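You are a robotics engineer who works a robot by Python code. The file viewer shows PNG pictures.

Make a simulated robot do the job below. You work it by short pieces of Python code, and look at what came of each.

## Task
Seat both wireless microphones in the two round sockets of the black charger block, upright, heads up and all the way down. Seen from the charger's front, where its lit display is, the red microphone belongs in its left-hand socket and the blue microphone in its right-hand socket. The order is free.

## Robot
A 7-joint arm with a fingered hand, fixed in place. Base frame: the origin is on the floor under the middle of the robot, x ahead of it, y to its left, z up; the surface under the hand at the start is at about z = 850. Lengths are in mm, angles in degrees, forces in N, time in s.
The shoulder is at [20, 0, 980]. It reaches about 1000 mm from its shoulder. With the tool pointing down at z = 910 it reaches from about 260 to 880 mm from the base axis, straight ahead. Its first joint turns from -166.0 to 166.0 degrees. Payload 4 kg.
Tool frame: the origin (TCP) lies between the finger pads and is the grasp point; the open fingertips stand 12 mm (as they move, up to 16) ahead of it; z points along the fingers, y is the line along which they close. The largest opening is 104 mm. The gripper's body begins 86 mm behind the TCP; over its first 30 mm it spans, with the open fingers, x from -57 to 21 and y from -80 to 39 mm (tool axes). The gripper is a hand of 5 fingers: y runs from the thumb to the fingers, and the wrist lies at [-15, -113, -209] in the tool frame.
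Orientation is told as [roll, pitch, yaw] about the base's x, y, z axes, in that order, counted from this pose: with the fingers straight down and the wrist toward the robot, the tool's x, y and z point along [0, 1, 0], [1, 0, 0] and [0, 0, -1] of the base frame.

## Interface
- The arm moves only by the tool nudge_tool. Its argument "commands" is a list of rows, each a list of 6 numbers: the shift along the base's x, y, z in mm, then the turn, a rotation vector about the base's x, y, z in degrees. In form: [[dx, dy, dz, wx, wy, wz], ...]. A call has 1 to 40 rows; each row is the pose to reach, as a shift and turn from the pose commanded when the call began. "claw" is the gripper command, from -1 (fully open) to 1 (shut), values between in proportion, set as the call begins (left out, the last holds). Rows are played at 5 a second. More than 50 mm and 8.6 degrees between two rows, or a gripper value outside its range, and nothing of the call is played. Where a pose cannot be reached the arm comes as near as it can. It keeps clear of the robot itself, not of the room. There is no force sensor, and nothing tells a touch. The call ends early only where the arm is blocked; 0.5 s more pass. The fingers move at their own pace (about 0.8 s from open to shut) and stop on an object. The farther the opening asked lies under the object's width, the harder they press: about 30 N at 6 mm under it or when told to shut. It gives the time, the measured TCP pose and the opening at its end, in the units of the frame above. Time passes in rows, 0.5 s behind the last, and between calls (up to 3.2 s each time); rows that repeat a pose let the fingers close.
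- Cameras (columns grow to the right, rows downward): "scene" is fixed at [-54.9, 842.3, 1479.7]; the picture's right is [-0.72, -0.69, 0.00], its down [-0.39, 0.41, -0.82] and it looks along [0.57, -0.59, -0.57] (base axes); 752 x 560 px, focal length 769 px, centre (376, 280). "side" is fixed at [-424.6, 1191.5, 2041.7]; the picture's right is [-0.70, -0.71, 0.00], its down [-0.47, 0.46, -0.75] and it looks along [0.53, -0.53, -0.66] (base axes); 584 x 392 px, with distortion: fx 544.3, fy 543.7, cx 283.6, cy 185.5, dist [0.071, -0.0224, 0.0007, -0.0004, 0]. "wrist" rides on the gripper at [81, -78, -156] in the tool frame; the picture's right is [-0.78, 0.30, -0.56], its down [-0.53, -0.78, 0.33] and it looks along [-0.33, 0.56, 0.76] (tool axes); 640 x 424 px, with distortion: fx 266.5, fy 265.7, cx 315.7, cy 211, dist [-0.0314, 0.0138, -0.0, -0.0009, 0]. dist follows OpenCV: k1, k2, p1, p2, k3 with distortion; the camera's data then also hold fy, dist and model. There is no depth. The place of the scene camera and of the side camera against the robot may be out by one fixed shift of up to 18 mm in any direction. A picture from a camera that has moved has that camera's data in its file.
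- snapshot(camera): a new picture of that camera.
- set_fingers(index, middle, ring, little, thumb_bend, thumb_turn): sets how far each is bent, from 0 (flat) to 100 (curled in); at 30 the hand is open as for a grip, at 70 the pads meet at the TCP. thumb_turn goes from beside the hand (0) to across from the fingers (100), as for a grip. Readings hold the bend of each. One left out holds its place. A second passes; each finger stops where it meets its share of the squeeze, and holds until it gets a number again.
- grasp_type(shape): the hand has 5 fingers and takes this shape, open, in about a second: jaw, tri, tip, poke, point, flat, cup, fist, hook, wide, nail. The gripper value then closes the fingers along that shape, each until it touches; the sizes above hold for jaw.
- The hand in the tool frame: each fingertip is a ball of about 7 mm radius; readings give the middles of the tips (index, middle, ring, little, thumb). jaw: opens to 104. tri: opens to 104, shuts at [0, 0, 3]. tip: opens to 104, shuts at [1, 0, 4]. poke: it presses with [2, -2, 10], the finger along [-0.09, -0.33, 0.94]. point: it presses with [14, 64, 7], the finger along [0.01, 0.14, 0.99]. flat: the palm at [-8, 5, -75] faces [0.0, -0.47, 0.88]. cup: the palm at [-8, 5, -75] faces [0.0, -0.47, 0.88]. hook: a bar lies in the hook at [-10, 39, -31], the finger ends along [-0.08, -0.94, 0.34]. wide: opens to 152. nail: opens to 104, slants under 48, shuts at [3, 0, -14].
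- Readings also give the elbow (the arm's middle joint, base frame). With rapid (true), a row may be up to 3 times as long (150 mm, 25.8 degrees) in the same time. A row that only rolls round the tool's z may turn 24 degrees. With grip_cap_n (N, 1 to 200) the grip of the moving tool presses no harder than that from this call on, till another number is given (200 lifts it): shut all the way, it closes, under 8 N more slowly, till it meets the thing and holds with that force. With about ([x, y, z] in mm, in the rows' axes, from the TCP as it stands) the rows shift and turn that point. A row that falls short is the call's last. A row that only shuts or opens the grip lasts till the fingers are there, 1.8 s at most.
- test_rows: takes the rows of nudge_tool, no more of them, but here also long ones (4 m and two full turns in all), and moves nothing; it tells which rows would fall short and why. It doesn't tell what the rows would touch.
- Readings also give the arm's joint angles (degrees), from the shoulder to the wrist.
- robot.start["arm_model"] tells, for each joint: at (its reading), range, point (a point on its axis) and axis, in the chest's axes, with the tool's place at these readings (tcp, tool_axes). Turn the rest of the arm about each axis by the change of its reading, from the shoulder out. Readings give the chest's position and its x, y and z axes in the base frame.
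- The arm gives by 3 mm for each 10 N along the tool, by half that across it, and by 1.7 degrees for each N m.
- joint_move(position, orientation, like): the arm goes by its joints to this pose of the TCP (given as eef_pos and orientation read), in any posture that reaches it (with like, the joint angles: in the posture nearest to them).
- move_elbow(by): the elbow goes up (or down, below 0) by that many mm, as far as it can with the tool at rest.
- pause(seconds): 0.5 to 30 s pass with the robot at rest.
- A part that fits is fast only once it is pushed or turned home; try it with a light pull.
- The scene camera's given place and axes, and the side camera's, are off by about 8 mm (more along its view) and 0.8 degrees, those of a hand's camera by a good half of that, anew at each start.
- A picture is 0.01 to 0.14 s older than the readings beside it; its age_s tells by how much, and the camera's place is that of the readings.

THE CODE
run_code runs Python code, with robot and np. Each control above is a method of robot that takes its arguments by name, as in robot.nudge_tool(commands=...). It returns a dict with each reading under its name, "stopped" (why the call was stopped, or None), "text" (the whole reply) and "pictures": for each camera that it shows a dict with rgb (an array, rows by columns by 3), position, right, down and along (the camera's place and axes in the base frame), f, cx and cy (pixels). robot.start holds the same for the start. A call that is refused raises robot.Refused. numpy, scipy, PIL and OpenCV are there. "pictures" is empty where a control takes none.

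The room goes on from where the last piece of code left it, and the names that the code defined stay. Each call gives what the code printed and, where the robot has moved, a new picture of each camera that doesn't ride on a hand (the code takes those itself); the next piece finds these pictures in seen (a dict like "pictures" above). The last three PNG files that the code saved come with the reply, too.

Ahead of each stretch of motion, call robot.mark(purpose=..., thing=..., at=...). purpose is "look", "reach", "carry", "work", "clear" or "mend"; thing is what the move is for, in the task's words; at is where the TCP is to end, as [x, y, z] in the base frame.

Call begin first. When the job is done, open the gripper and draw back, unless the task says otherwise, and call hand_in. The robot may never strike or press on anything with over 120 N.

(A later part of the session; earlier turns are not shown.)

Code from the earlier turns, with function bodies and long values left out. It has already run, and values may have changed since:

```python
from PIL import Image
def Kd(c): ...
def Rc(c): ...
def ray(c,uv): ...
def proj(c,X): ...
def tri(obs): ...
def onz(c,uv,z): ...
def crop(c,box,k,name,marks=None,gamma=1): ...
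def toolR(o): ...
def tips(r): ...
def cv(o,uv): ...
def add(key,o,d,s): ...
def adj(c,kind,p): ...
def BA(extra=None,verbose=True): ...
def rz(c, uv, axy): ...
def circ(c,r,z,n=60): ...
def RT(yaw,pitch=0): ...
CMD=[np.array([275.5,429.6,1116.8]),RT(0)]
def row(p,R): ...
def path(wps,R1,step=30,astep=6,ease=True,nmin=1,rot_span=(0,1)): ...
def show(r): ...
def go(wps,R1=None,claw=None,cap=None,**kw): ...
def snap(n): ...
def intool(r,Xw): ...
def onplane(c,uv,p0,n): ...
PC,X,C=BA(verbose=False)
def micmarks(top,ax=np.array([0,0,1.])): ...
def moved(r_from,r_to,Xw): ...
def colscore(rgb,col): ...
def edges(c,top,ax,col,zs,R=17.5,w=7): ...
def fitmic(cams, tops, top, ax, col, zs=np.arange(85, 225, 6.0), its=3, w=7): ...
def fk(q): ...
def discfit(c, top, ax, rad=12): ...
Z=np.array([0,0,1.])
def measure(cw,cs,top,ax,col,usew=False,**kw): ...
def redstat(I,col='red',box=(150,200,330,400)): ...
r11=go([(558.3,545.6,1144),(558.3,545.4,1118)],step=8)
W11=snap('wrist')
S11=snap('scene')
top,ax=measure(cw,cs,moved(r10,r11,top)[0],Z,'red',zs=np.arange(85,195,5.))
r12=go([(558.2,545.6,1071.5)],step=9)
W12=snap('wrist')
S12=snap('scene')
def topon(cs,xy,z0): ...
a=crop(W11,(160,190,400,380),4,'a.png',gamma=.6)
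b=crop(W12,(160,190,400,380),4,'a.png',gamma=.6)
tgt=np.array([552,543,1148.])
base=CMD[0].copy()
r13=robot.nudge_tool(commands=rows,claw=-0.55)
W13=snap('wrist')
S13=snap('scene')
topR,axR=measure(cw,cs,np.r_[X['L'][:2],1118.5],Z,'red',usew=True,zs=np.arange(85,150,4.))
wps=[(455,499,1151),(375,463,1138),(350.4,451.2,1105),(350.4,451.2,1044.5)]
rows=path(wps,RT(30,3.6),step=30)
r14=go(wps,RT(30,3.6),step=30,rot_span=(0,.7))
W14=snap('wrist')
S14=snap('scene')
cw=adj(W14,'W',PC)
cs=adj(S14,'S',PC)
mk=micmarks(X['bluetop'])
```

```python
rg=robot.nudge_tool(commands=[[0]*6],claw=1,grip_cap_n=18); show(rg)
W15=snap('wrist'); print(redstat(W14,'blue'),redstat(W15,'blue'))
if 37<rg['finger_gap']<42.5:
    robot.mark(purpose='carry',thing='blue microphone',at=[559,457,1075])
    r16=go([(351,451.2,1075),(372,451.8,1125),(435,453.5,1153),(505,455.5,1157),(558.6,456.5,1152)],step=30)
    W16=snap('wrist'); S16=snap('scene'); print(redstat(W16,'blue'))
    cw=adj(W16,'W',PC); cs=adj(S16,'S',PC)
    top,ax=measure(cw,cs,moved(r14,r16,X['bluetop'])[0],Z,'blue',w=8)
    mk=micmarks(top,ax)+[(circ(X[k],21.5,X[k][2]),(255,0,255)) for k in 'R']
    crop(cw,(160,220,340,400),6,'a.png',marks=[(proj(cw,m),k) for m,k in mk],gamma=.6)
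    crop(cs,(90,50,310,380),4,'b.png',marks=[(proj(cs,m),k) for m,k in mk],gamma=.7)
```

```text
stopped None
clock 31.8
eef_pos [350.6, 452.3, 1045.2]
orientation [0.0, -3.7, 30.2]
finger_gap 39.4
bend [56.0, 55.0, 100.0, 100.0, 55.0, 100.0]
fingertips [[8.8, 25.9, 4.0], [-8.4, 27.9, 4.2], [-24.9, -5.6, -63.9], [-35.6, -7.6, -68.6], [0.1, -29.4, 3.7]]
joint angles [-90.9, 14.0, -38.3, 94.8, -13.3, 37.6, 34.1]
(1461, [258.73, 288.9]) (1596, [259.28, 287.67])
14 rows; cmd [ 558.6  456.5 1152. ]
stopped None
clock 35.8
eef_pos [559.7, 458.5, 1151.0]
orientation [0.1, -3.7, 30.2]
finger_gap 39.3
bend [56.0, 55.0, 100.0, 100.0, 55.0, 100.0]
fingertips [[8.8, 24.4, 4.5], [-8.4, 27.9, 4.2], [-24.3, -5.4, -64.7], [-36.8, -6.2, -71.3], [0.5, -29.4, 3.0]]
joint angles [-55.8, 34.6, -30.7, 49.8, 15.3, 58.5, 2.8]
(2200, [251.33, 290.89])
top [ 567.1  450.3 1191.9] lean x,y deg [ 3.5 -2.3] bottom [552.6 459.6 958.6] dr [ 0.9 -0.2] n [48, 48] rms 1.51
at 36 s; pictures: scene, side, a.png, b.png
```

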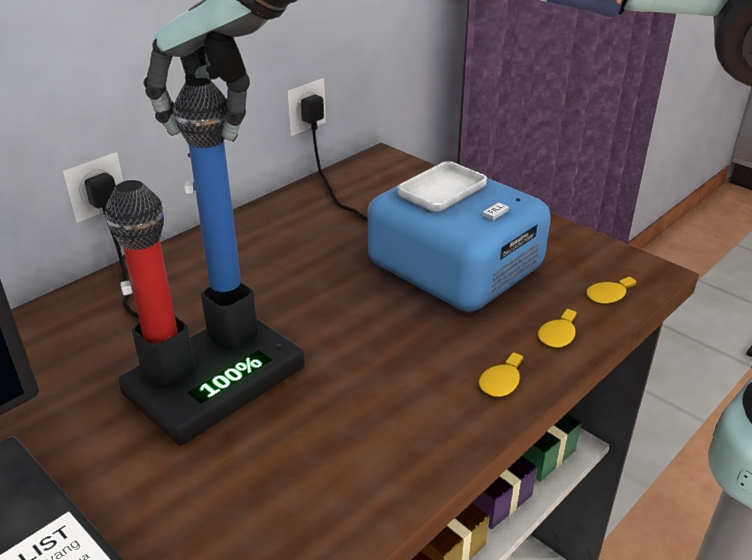

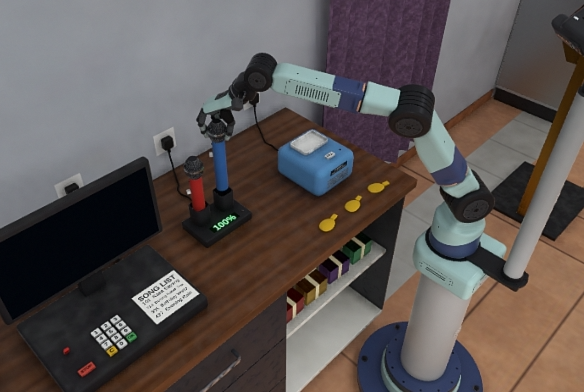

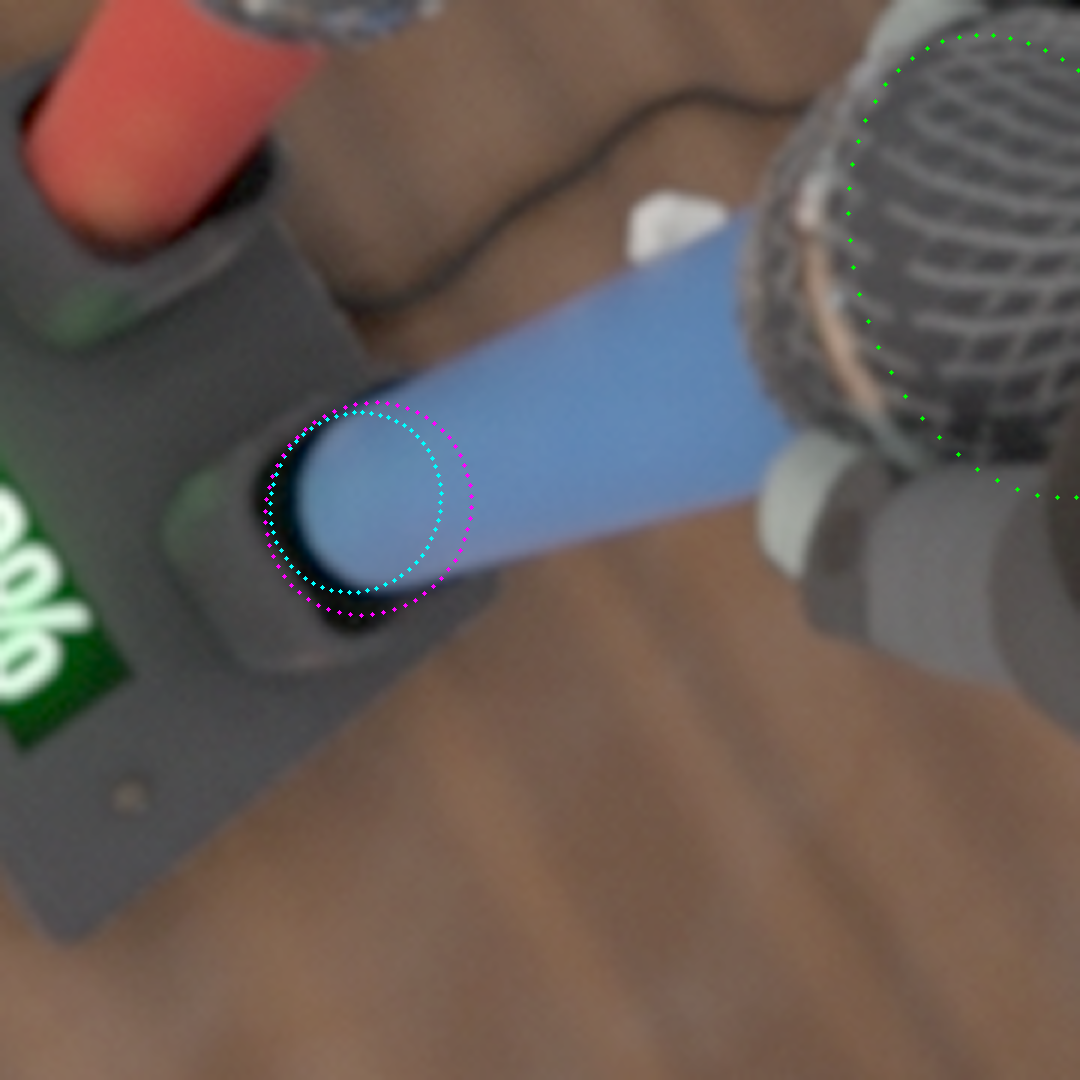

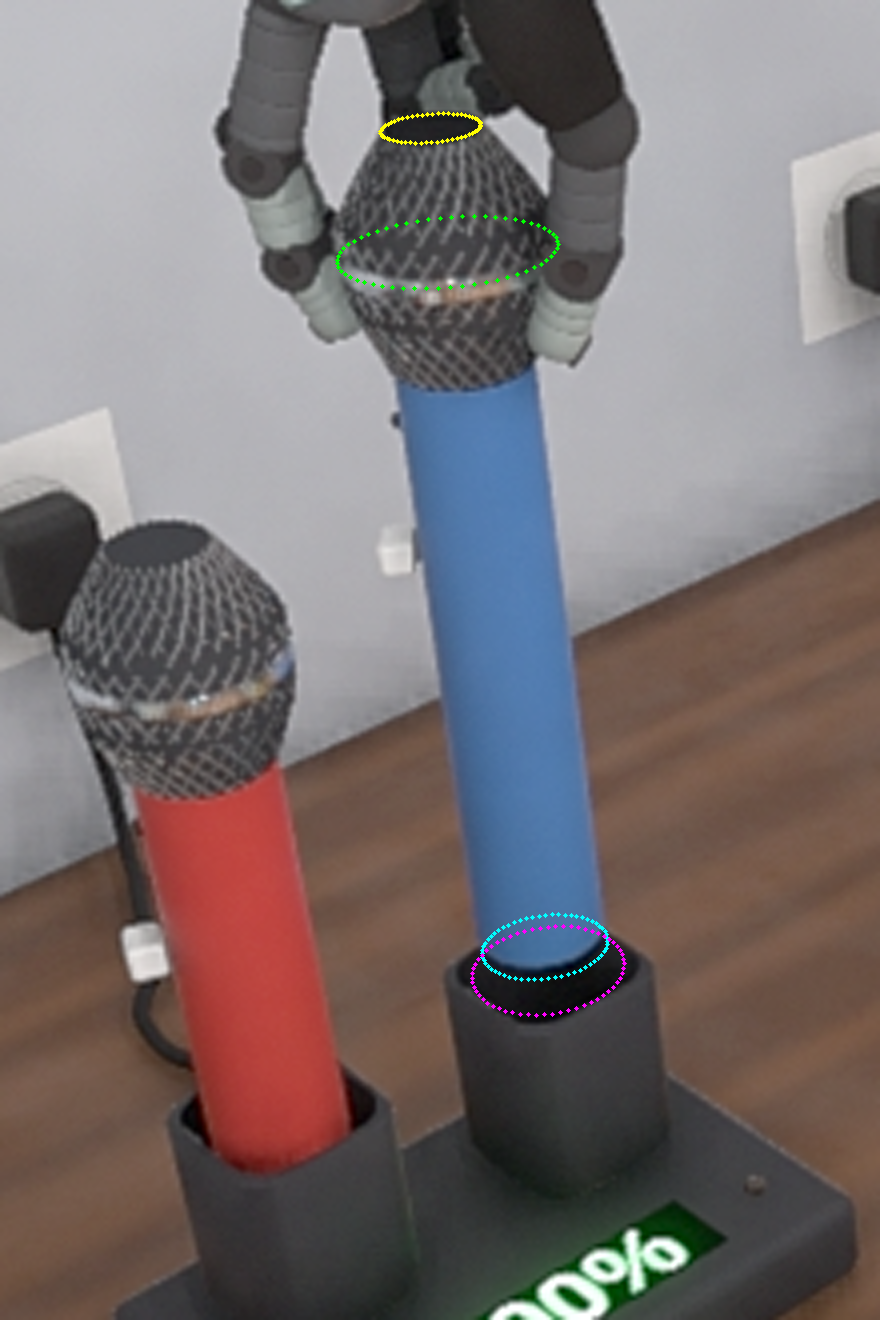

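```python
for c,uv in ((cw,cv((160,220,6),(385,497))),(cs,cv((90,50,4),(540,933)))): print(onz(c,uv,958.5))
r17=go([(558.4,455.6,1143),(558.4,455.5,1072)],step=10)
W17=snap('wrist'); S17=snap('scene')
cw=adj(W17,'W',PC); cs=adj(S17,'S',PC)
print(topon(cs,X['R'][:2],1118),fk(r17['joint angles'])[0])
crop(W17,(160,190,400,400),4,'a.png',gamma=.6)
crop(cs,(80,110,320,450),4,'b.png',gamma=.7)
```

```text
[557.4 456.9 958.5]
[558.9 456.6 958.5]
13 rows; cmd [ 558.4  455.5 1072. ]
stopped None
clock 38.5
eef_pos [557.1, 456.0, 1075.3]
orientation [0.0, -3.9, 30.2]
finger_gap 39.4
bend [57.0, 55.0, 100.0, 100.0, 55.0, 100.0]
fingertips [[9.6, 24.7, 3.1], [-9.3, 26.4, 3.3], [-25.8, -4.1, -64.3], [-36.8, -6.2, -71.3], [0.5, -29.4, 3.0]]
joint angles [-58.9, 34.2, -31.6, 62.6, 16.5, 46.6, 1.2]
(array([209.6, 152.8]), (np.float64(2.6), np.float64(1120.5))) [ 557.4  456.9 1076.3]
at 38 s; pictures: scene, side, a.png, b.png
```

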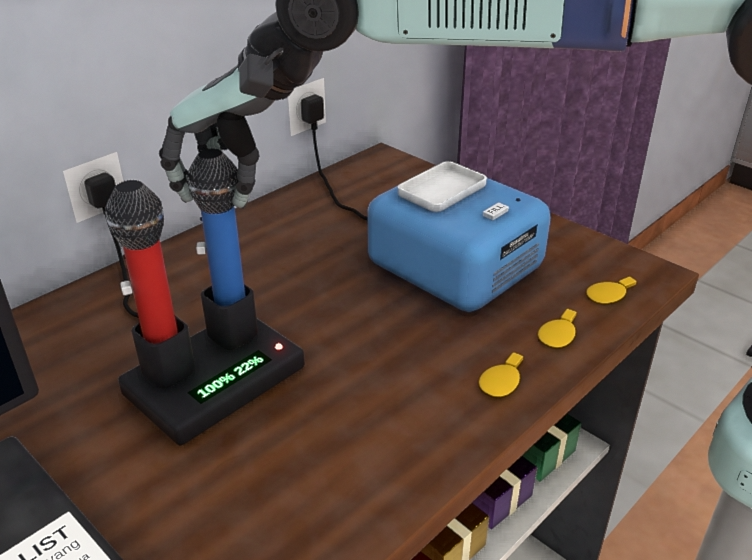

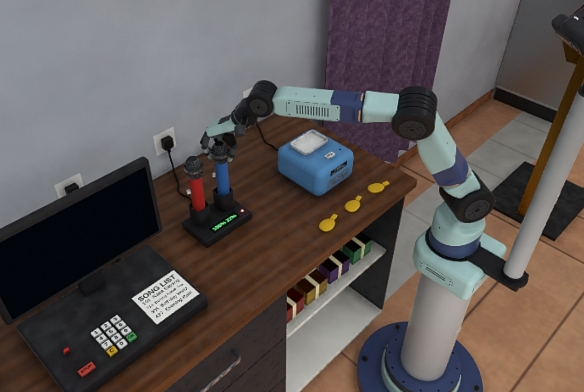

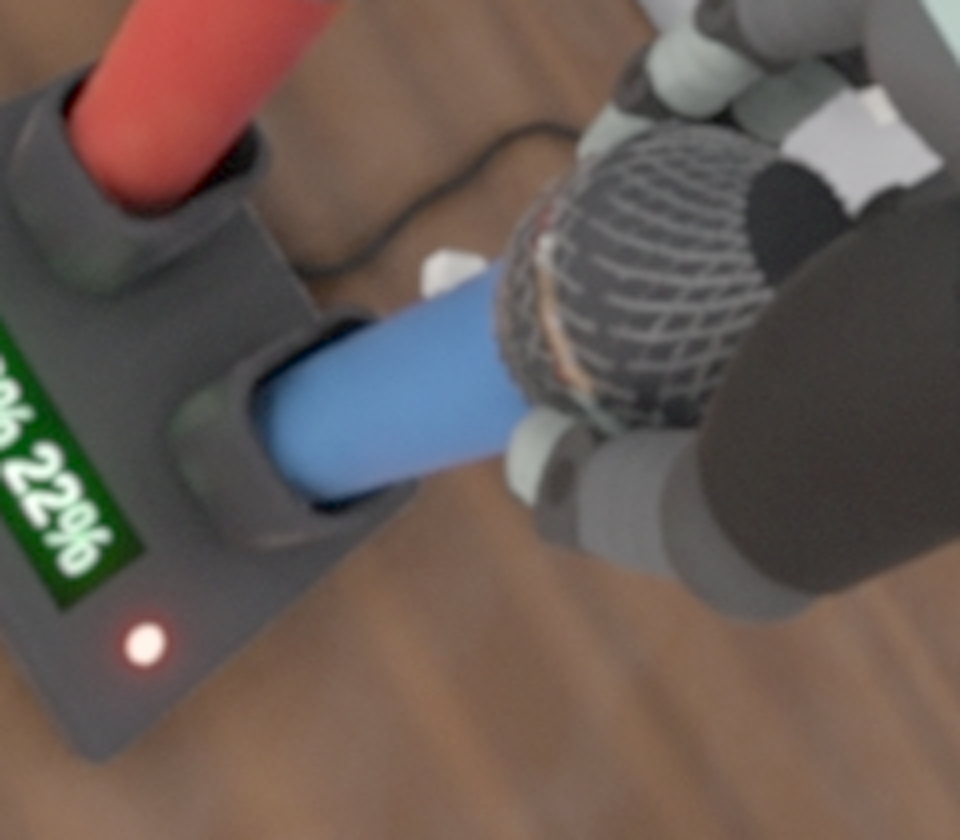

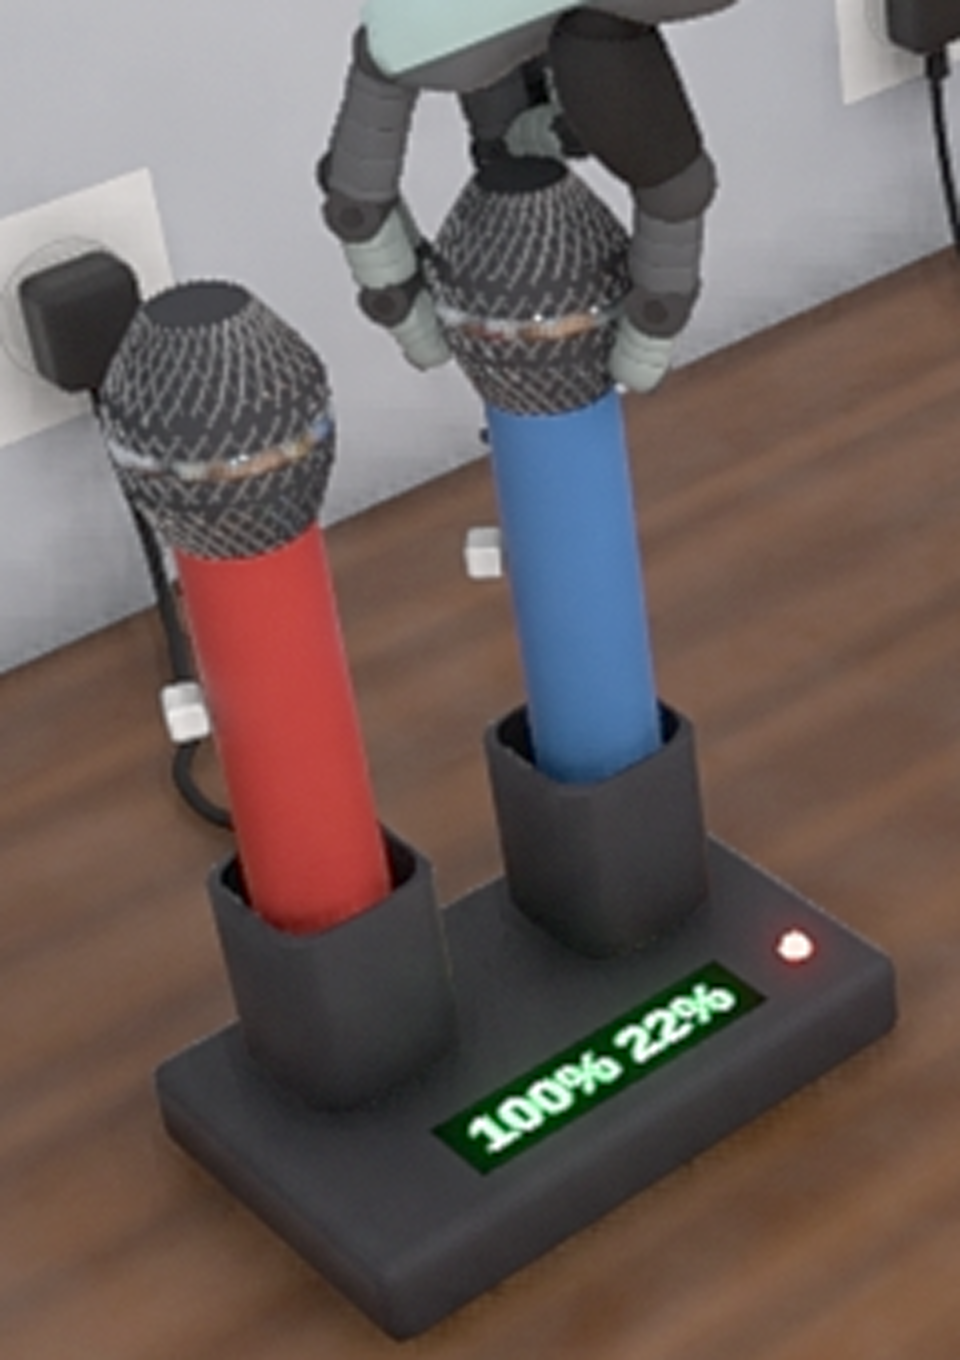

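```python
robot.mark(purpose='clear',thing='blue microphone',at=[490,425,1185])
tgt=np.array([490,425,1185.])
rows=[[0,0,3,0,0,0],[0,0,5,0,0,0]]
base=CMD[0].copy(); CMD[0]=base+[0,0,5]
rows+=[[q[0],q[1],q[2]+5]+q[3:] for q in path([(558.4,455.5,1125),(548,451,1162),tgt],CMD[1],step=26)]
r18=robot.nudge_tool(commands=rows,claw=-1); CMD[0]=tgt; show(r18)
W18=snap('wrist'); S18=snap('scene'); D18=snap('side')
cw=adj(W18,'W',PC); cs=adj(S18,'S',PC); cd=adj(D18,'D',PC)
mk=[]
for k in 'LR':
    t=np.r_[X[k][:2],1118.3]; print(k,topon(cs,X[k][:2],1118),tri([(c,discfit(c,t,Z)) for c in (cs,cw)]))
    mk+=micmarks(t)[:2]
crop(cw,(140,60,440,360),4,'a.png',marks=[(proj(cw,m),k) for m,k in mk],gamma=.6)
crop(cs,(80,110,320,450),4,'b.png',marks=[(proj(cs,m),k) for m,k in mk],gamma=.7)
```

```text
stopped None
clock 41.1
eef_pos [489.4, 425.5, 1185.9]
orientation [0.1, -3.9, 30.1]
finger_gap 98.7
bend [30.0, 30.0, 95.0, 96.0, 34.0, 97.0]
fingertips [[8.1, 59.0, 3.0], [-9.5, 59.1, 4.4], [-25.2, -7.1, -54.7], [-36.3, -8.7, -62.1], [-0.1, -60.4, 1.6]]
joint angles [-66.5, 22.7, -36.1, 62.4, 10.0, 58.0, 5.2]
L (array([128.7, 185.9]), (np.float64(0.7), np.float64(1118.1))) (array([ 556.2,  547.5, 1119.1]), [0.2, 0.2])
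R (array([208.9, 154.1]), (np.float64(1.7), np.float64(1119.2))) (array([ 558.8,  453.7, 1117.9]), [0.5, 0.5])
at 41 s; pictures: scene, side, a.png, b.png
```

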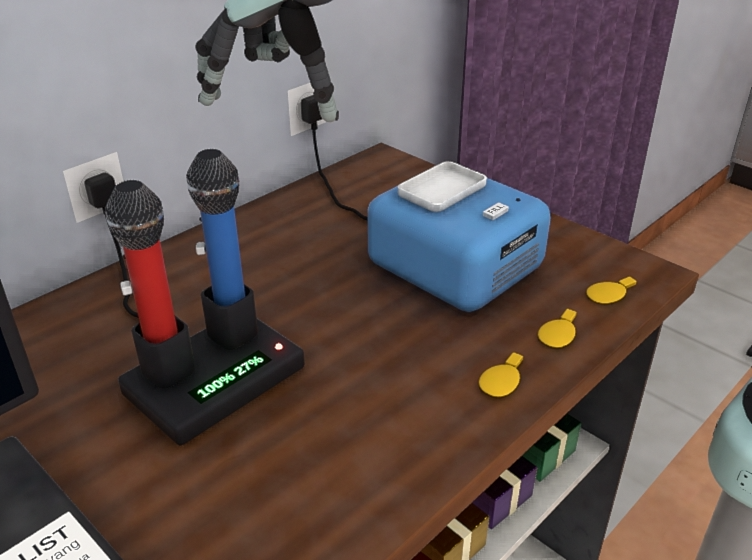

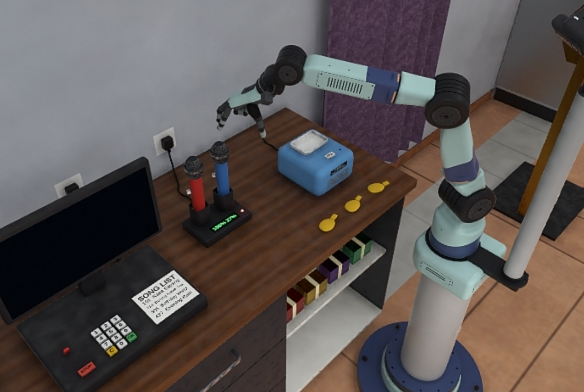

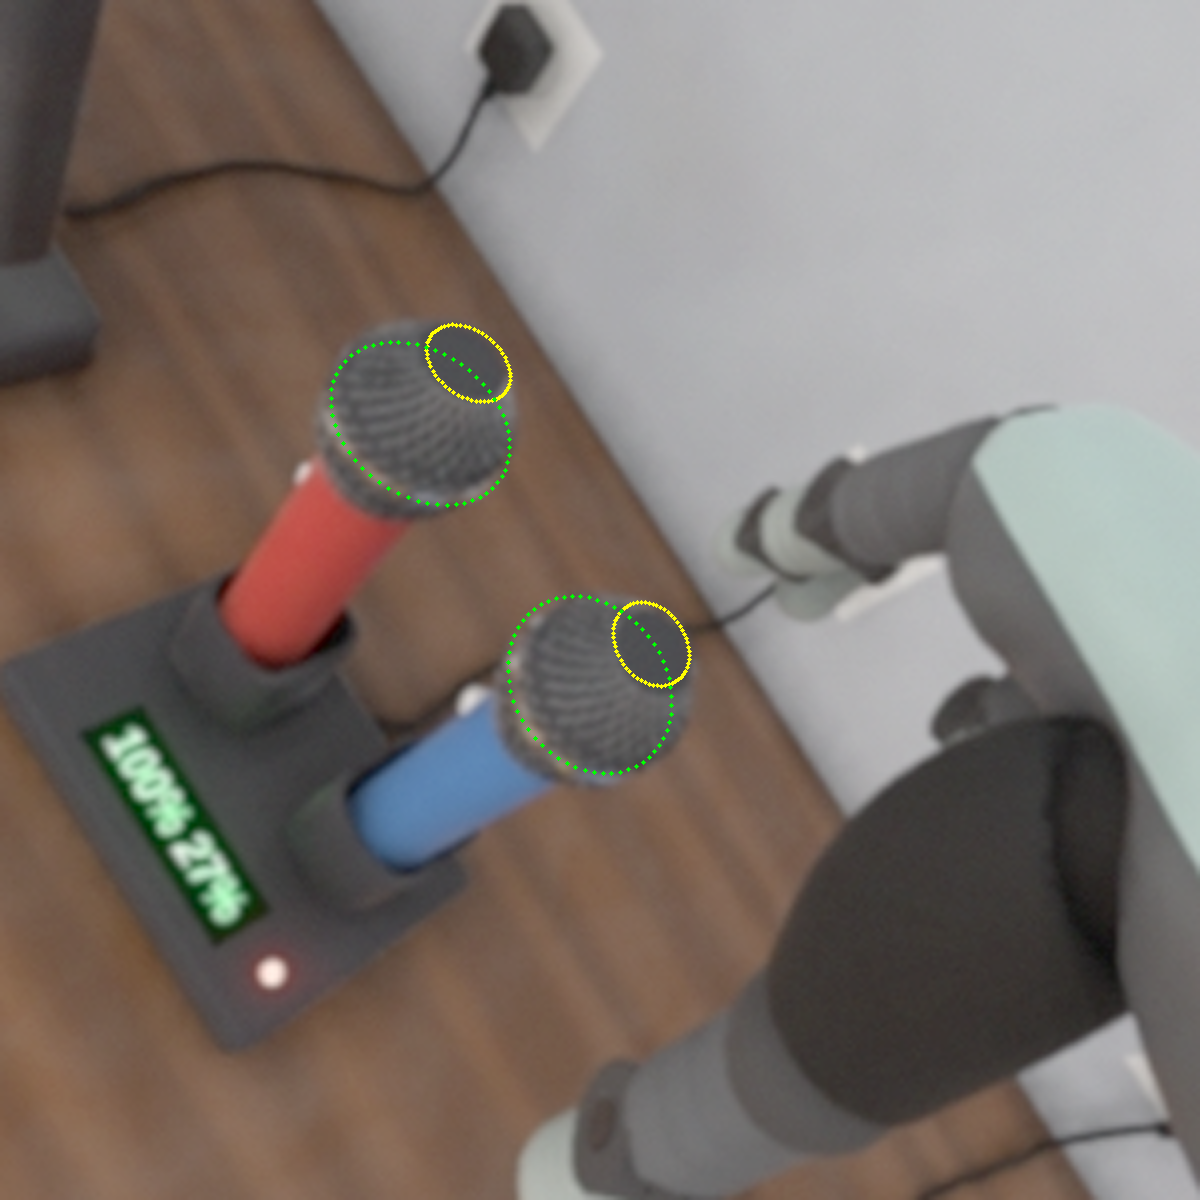

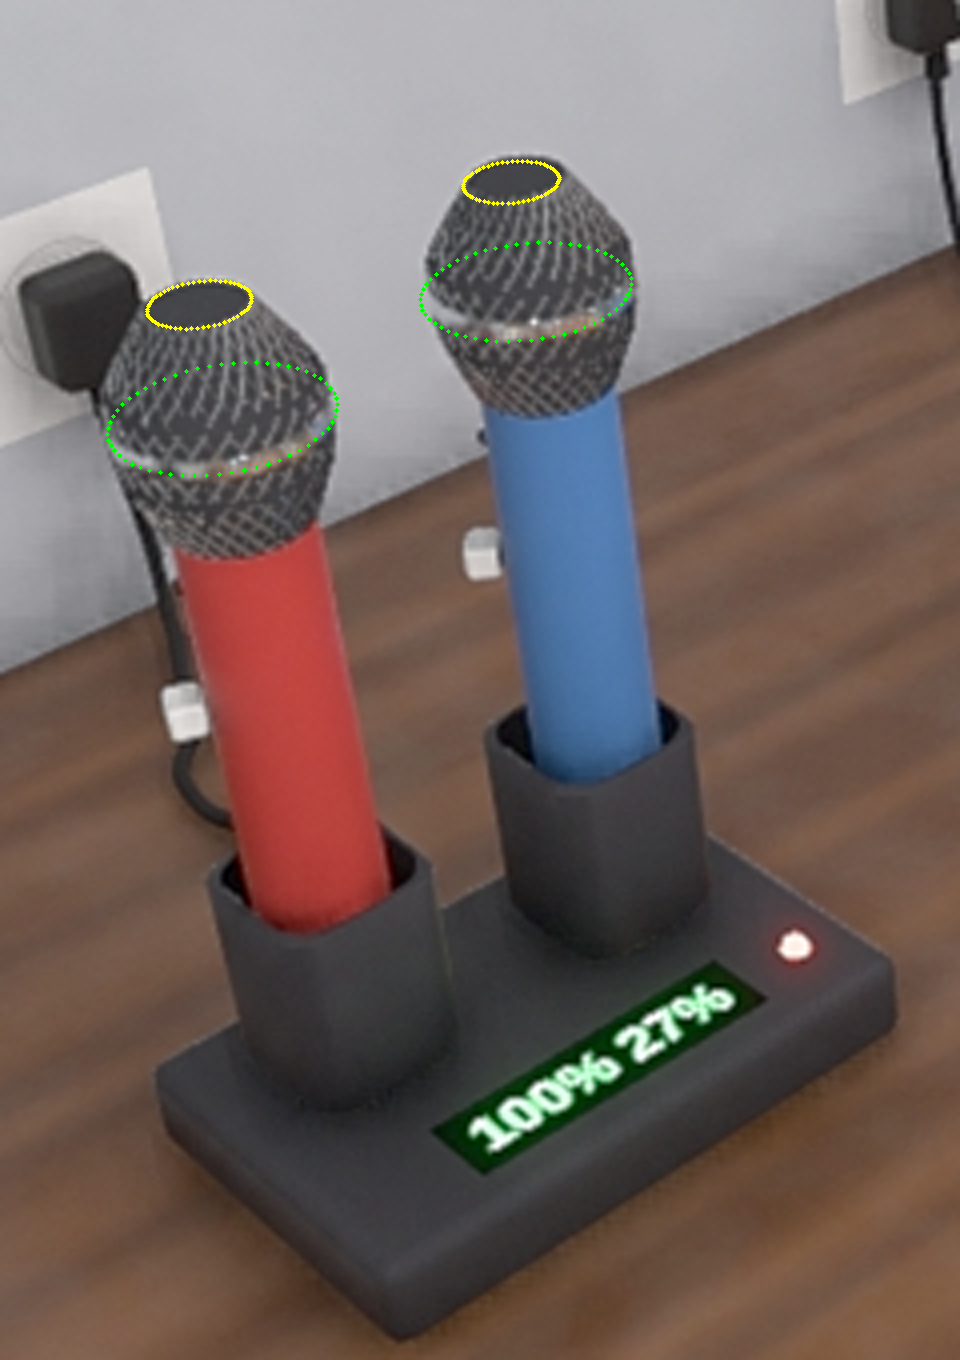

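Request:
hand_in()

```text
Handed in.
```

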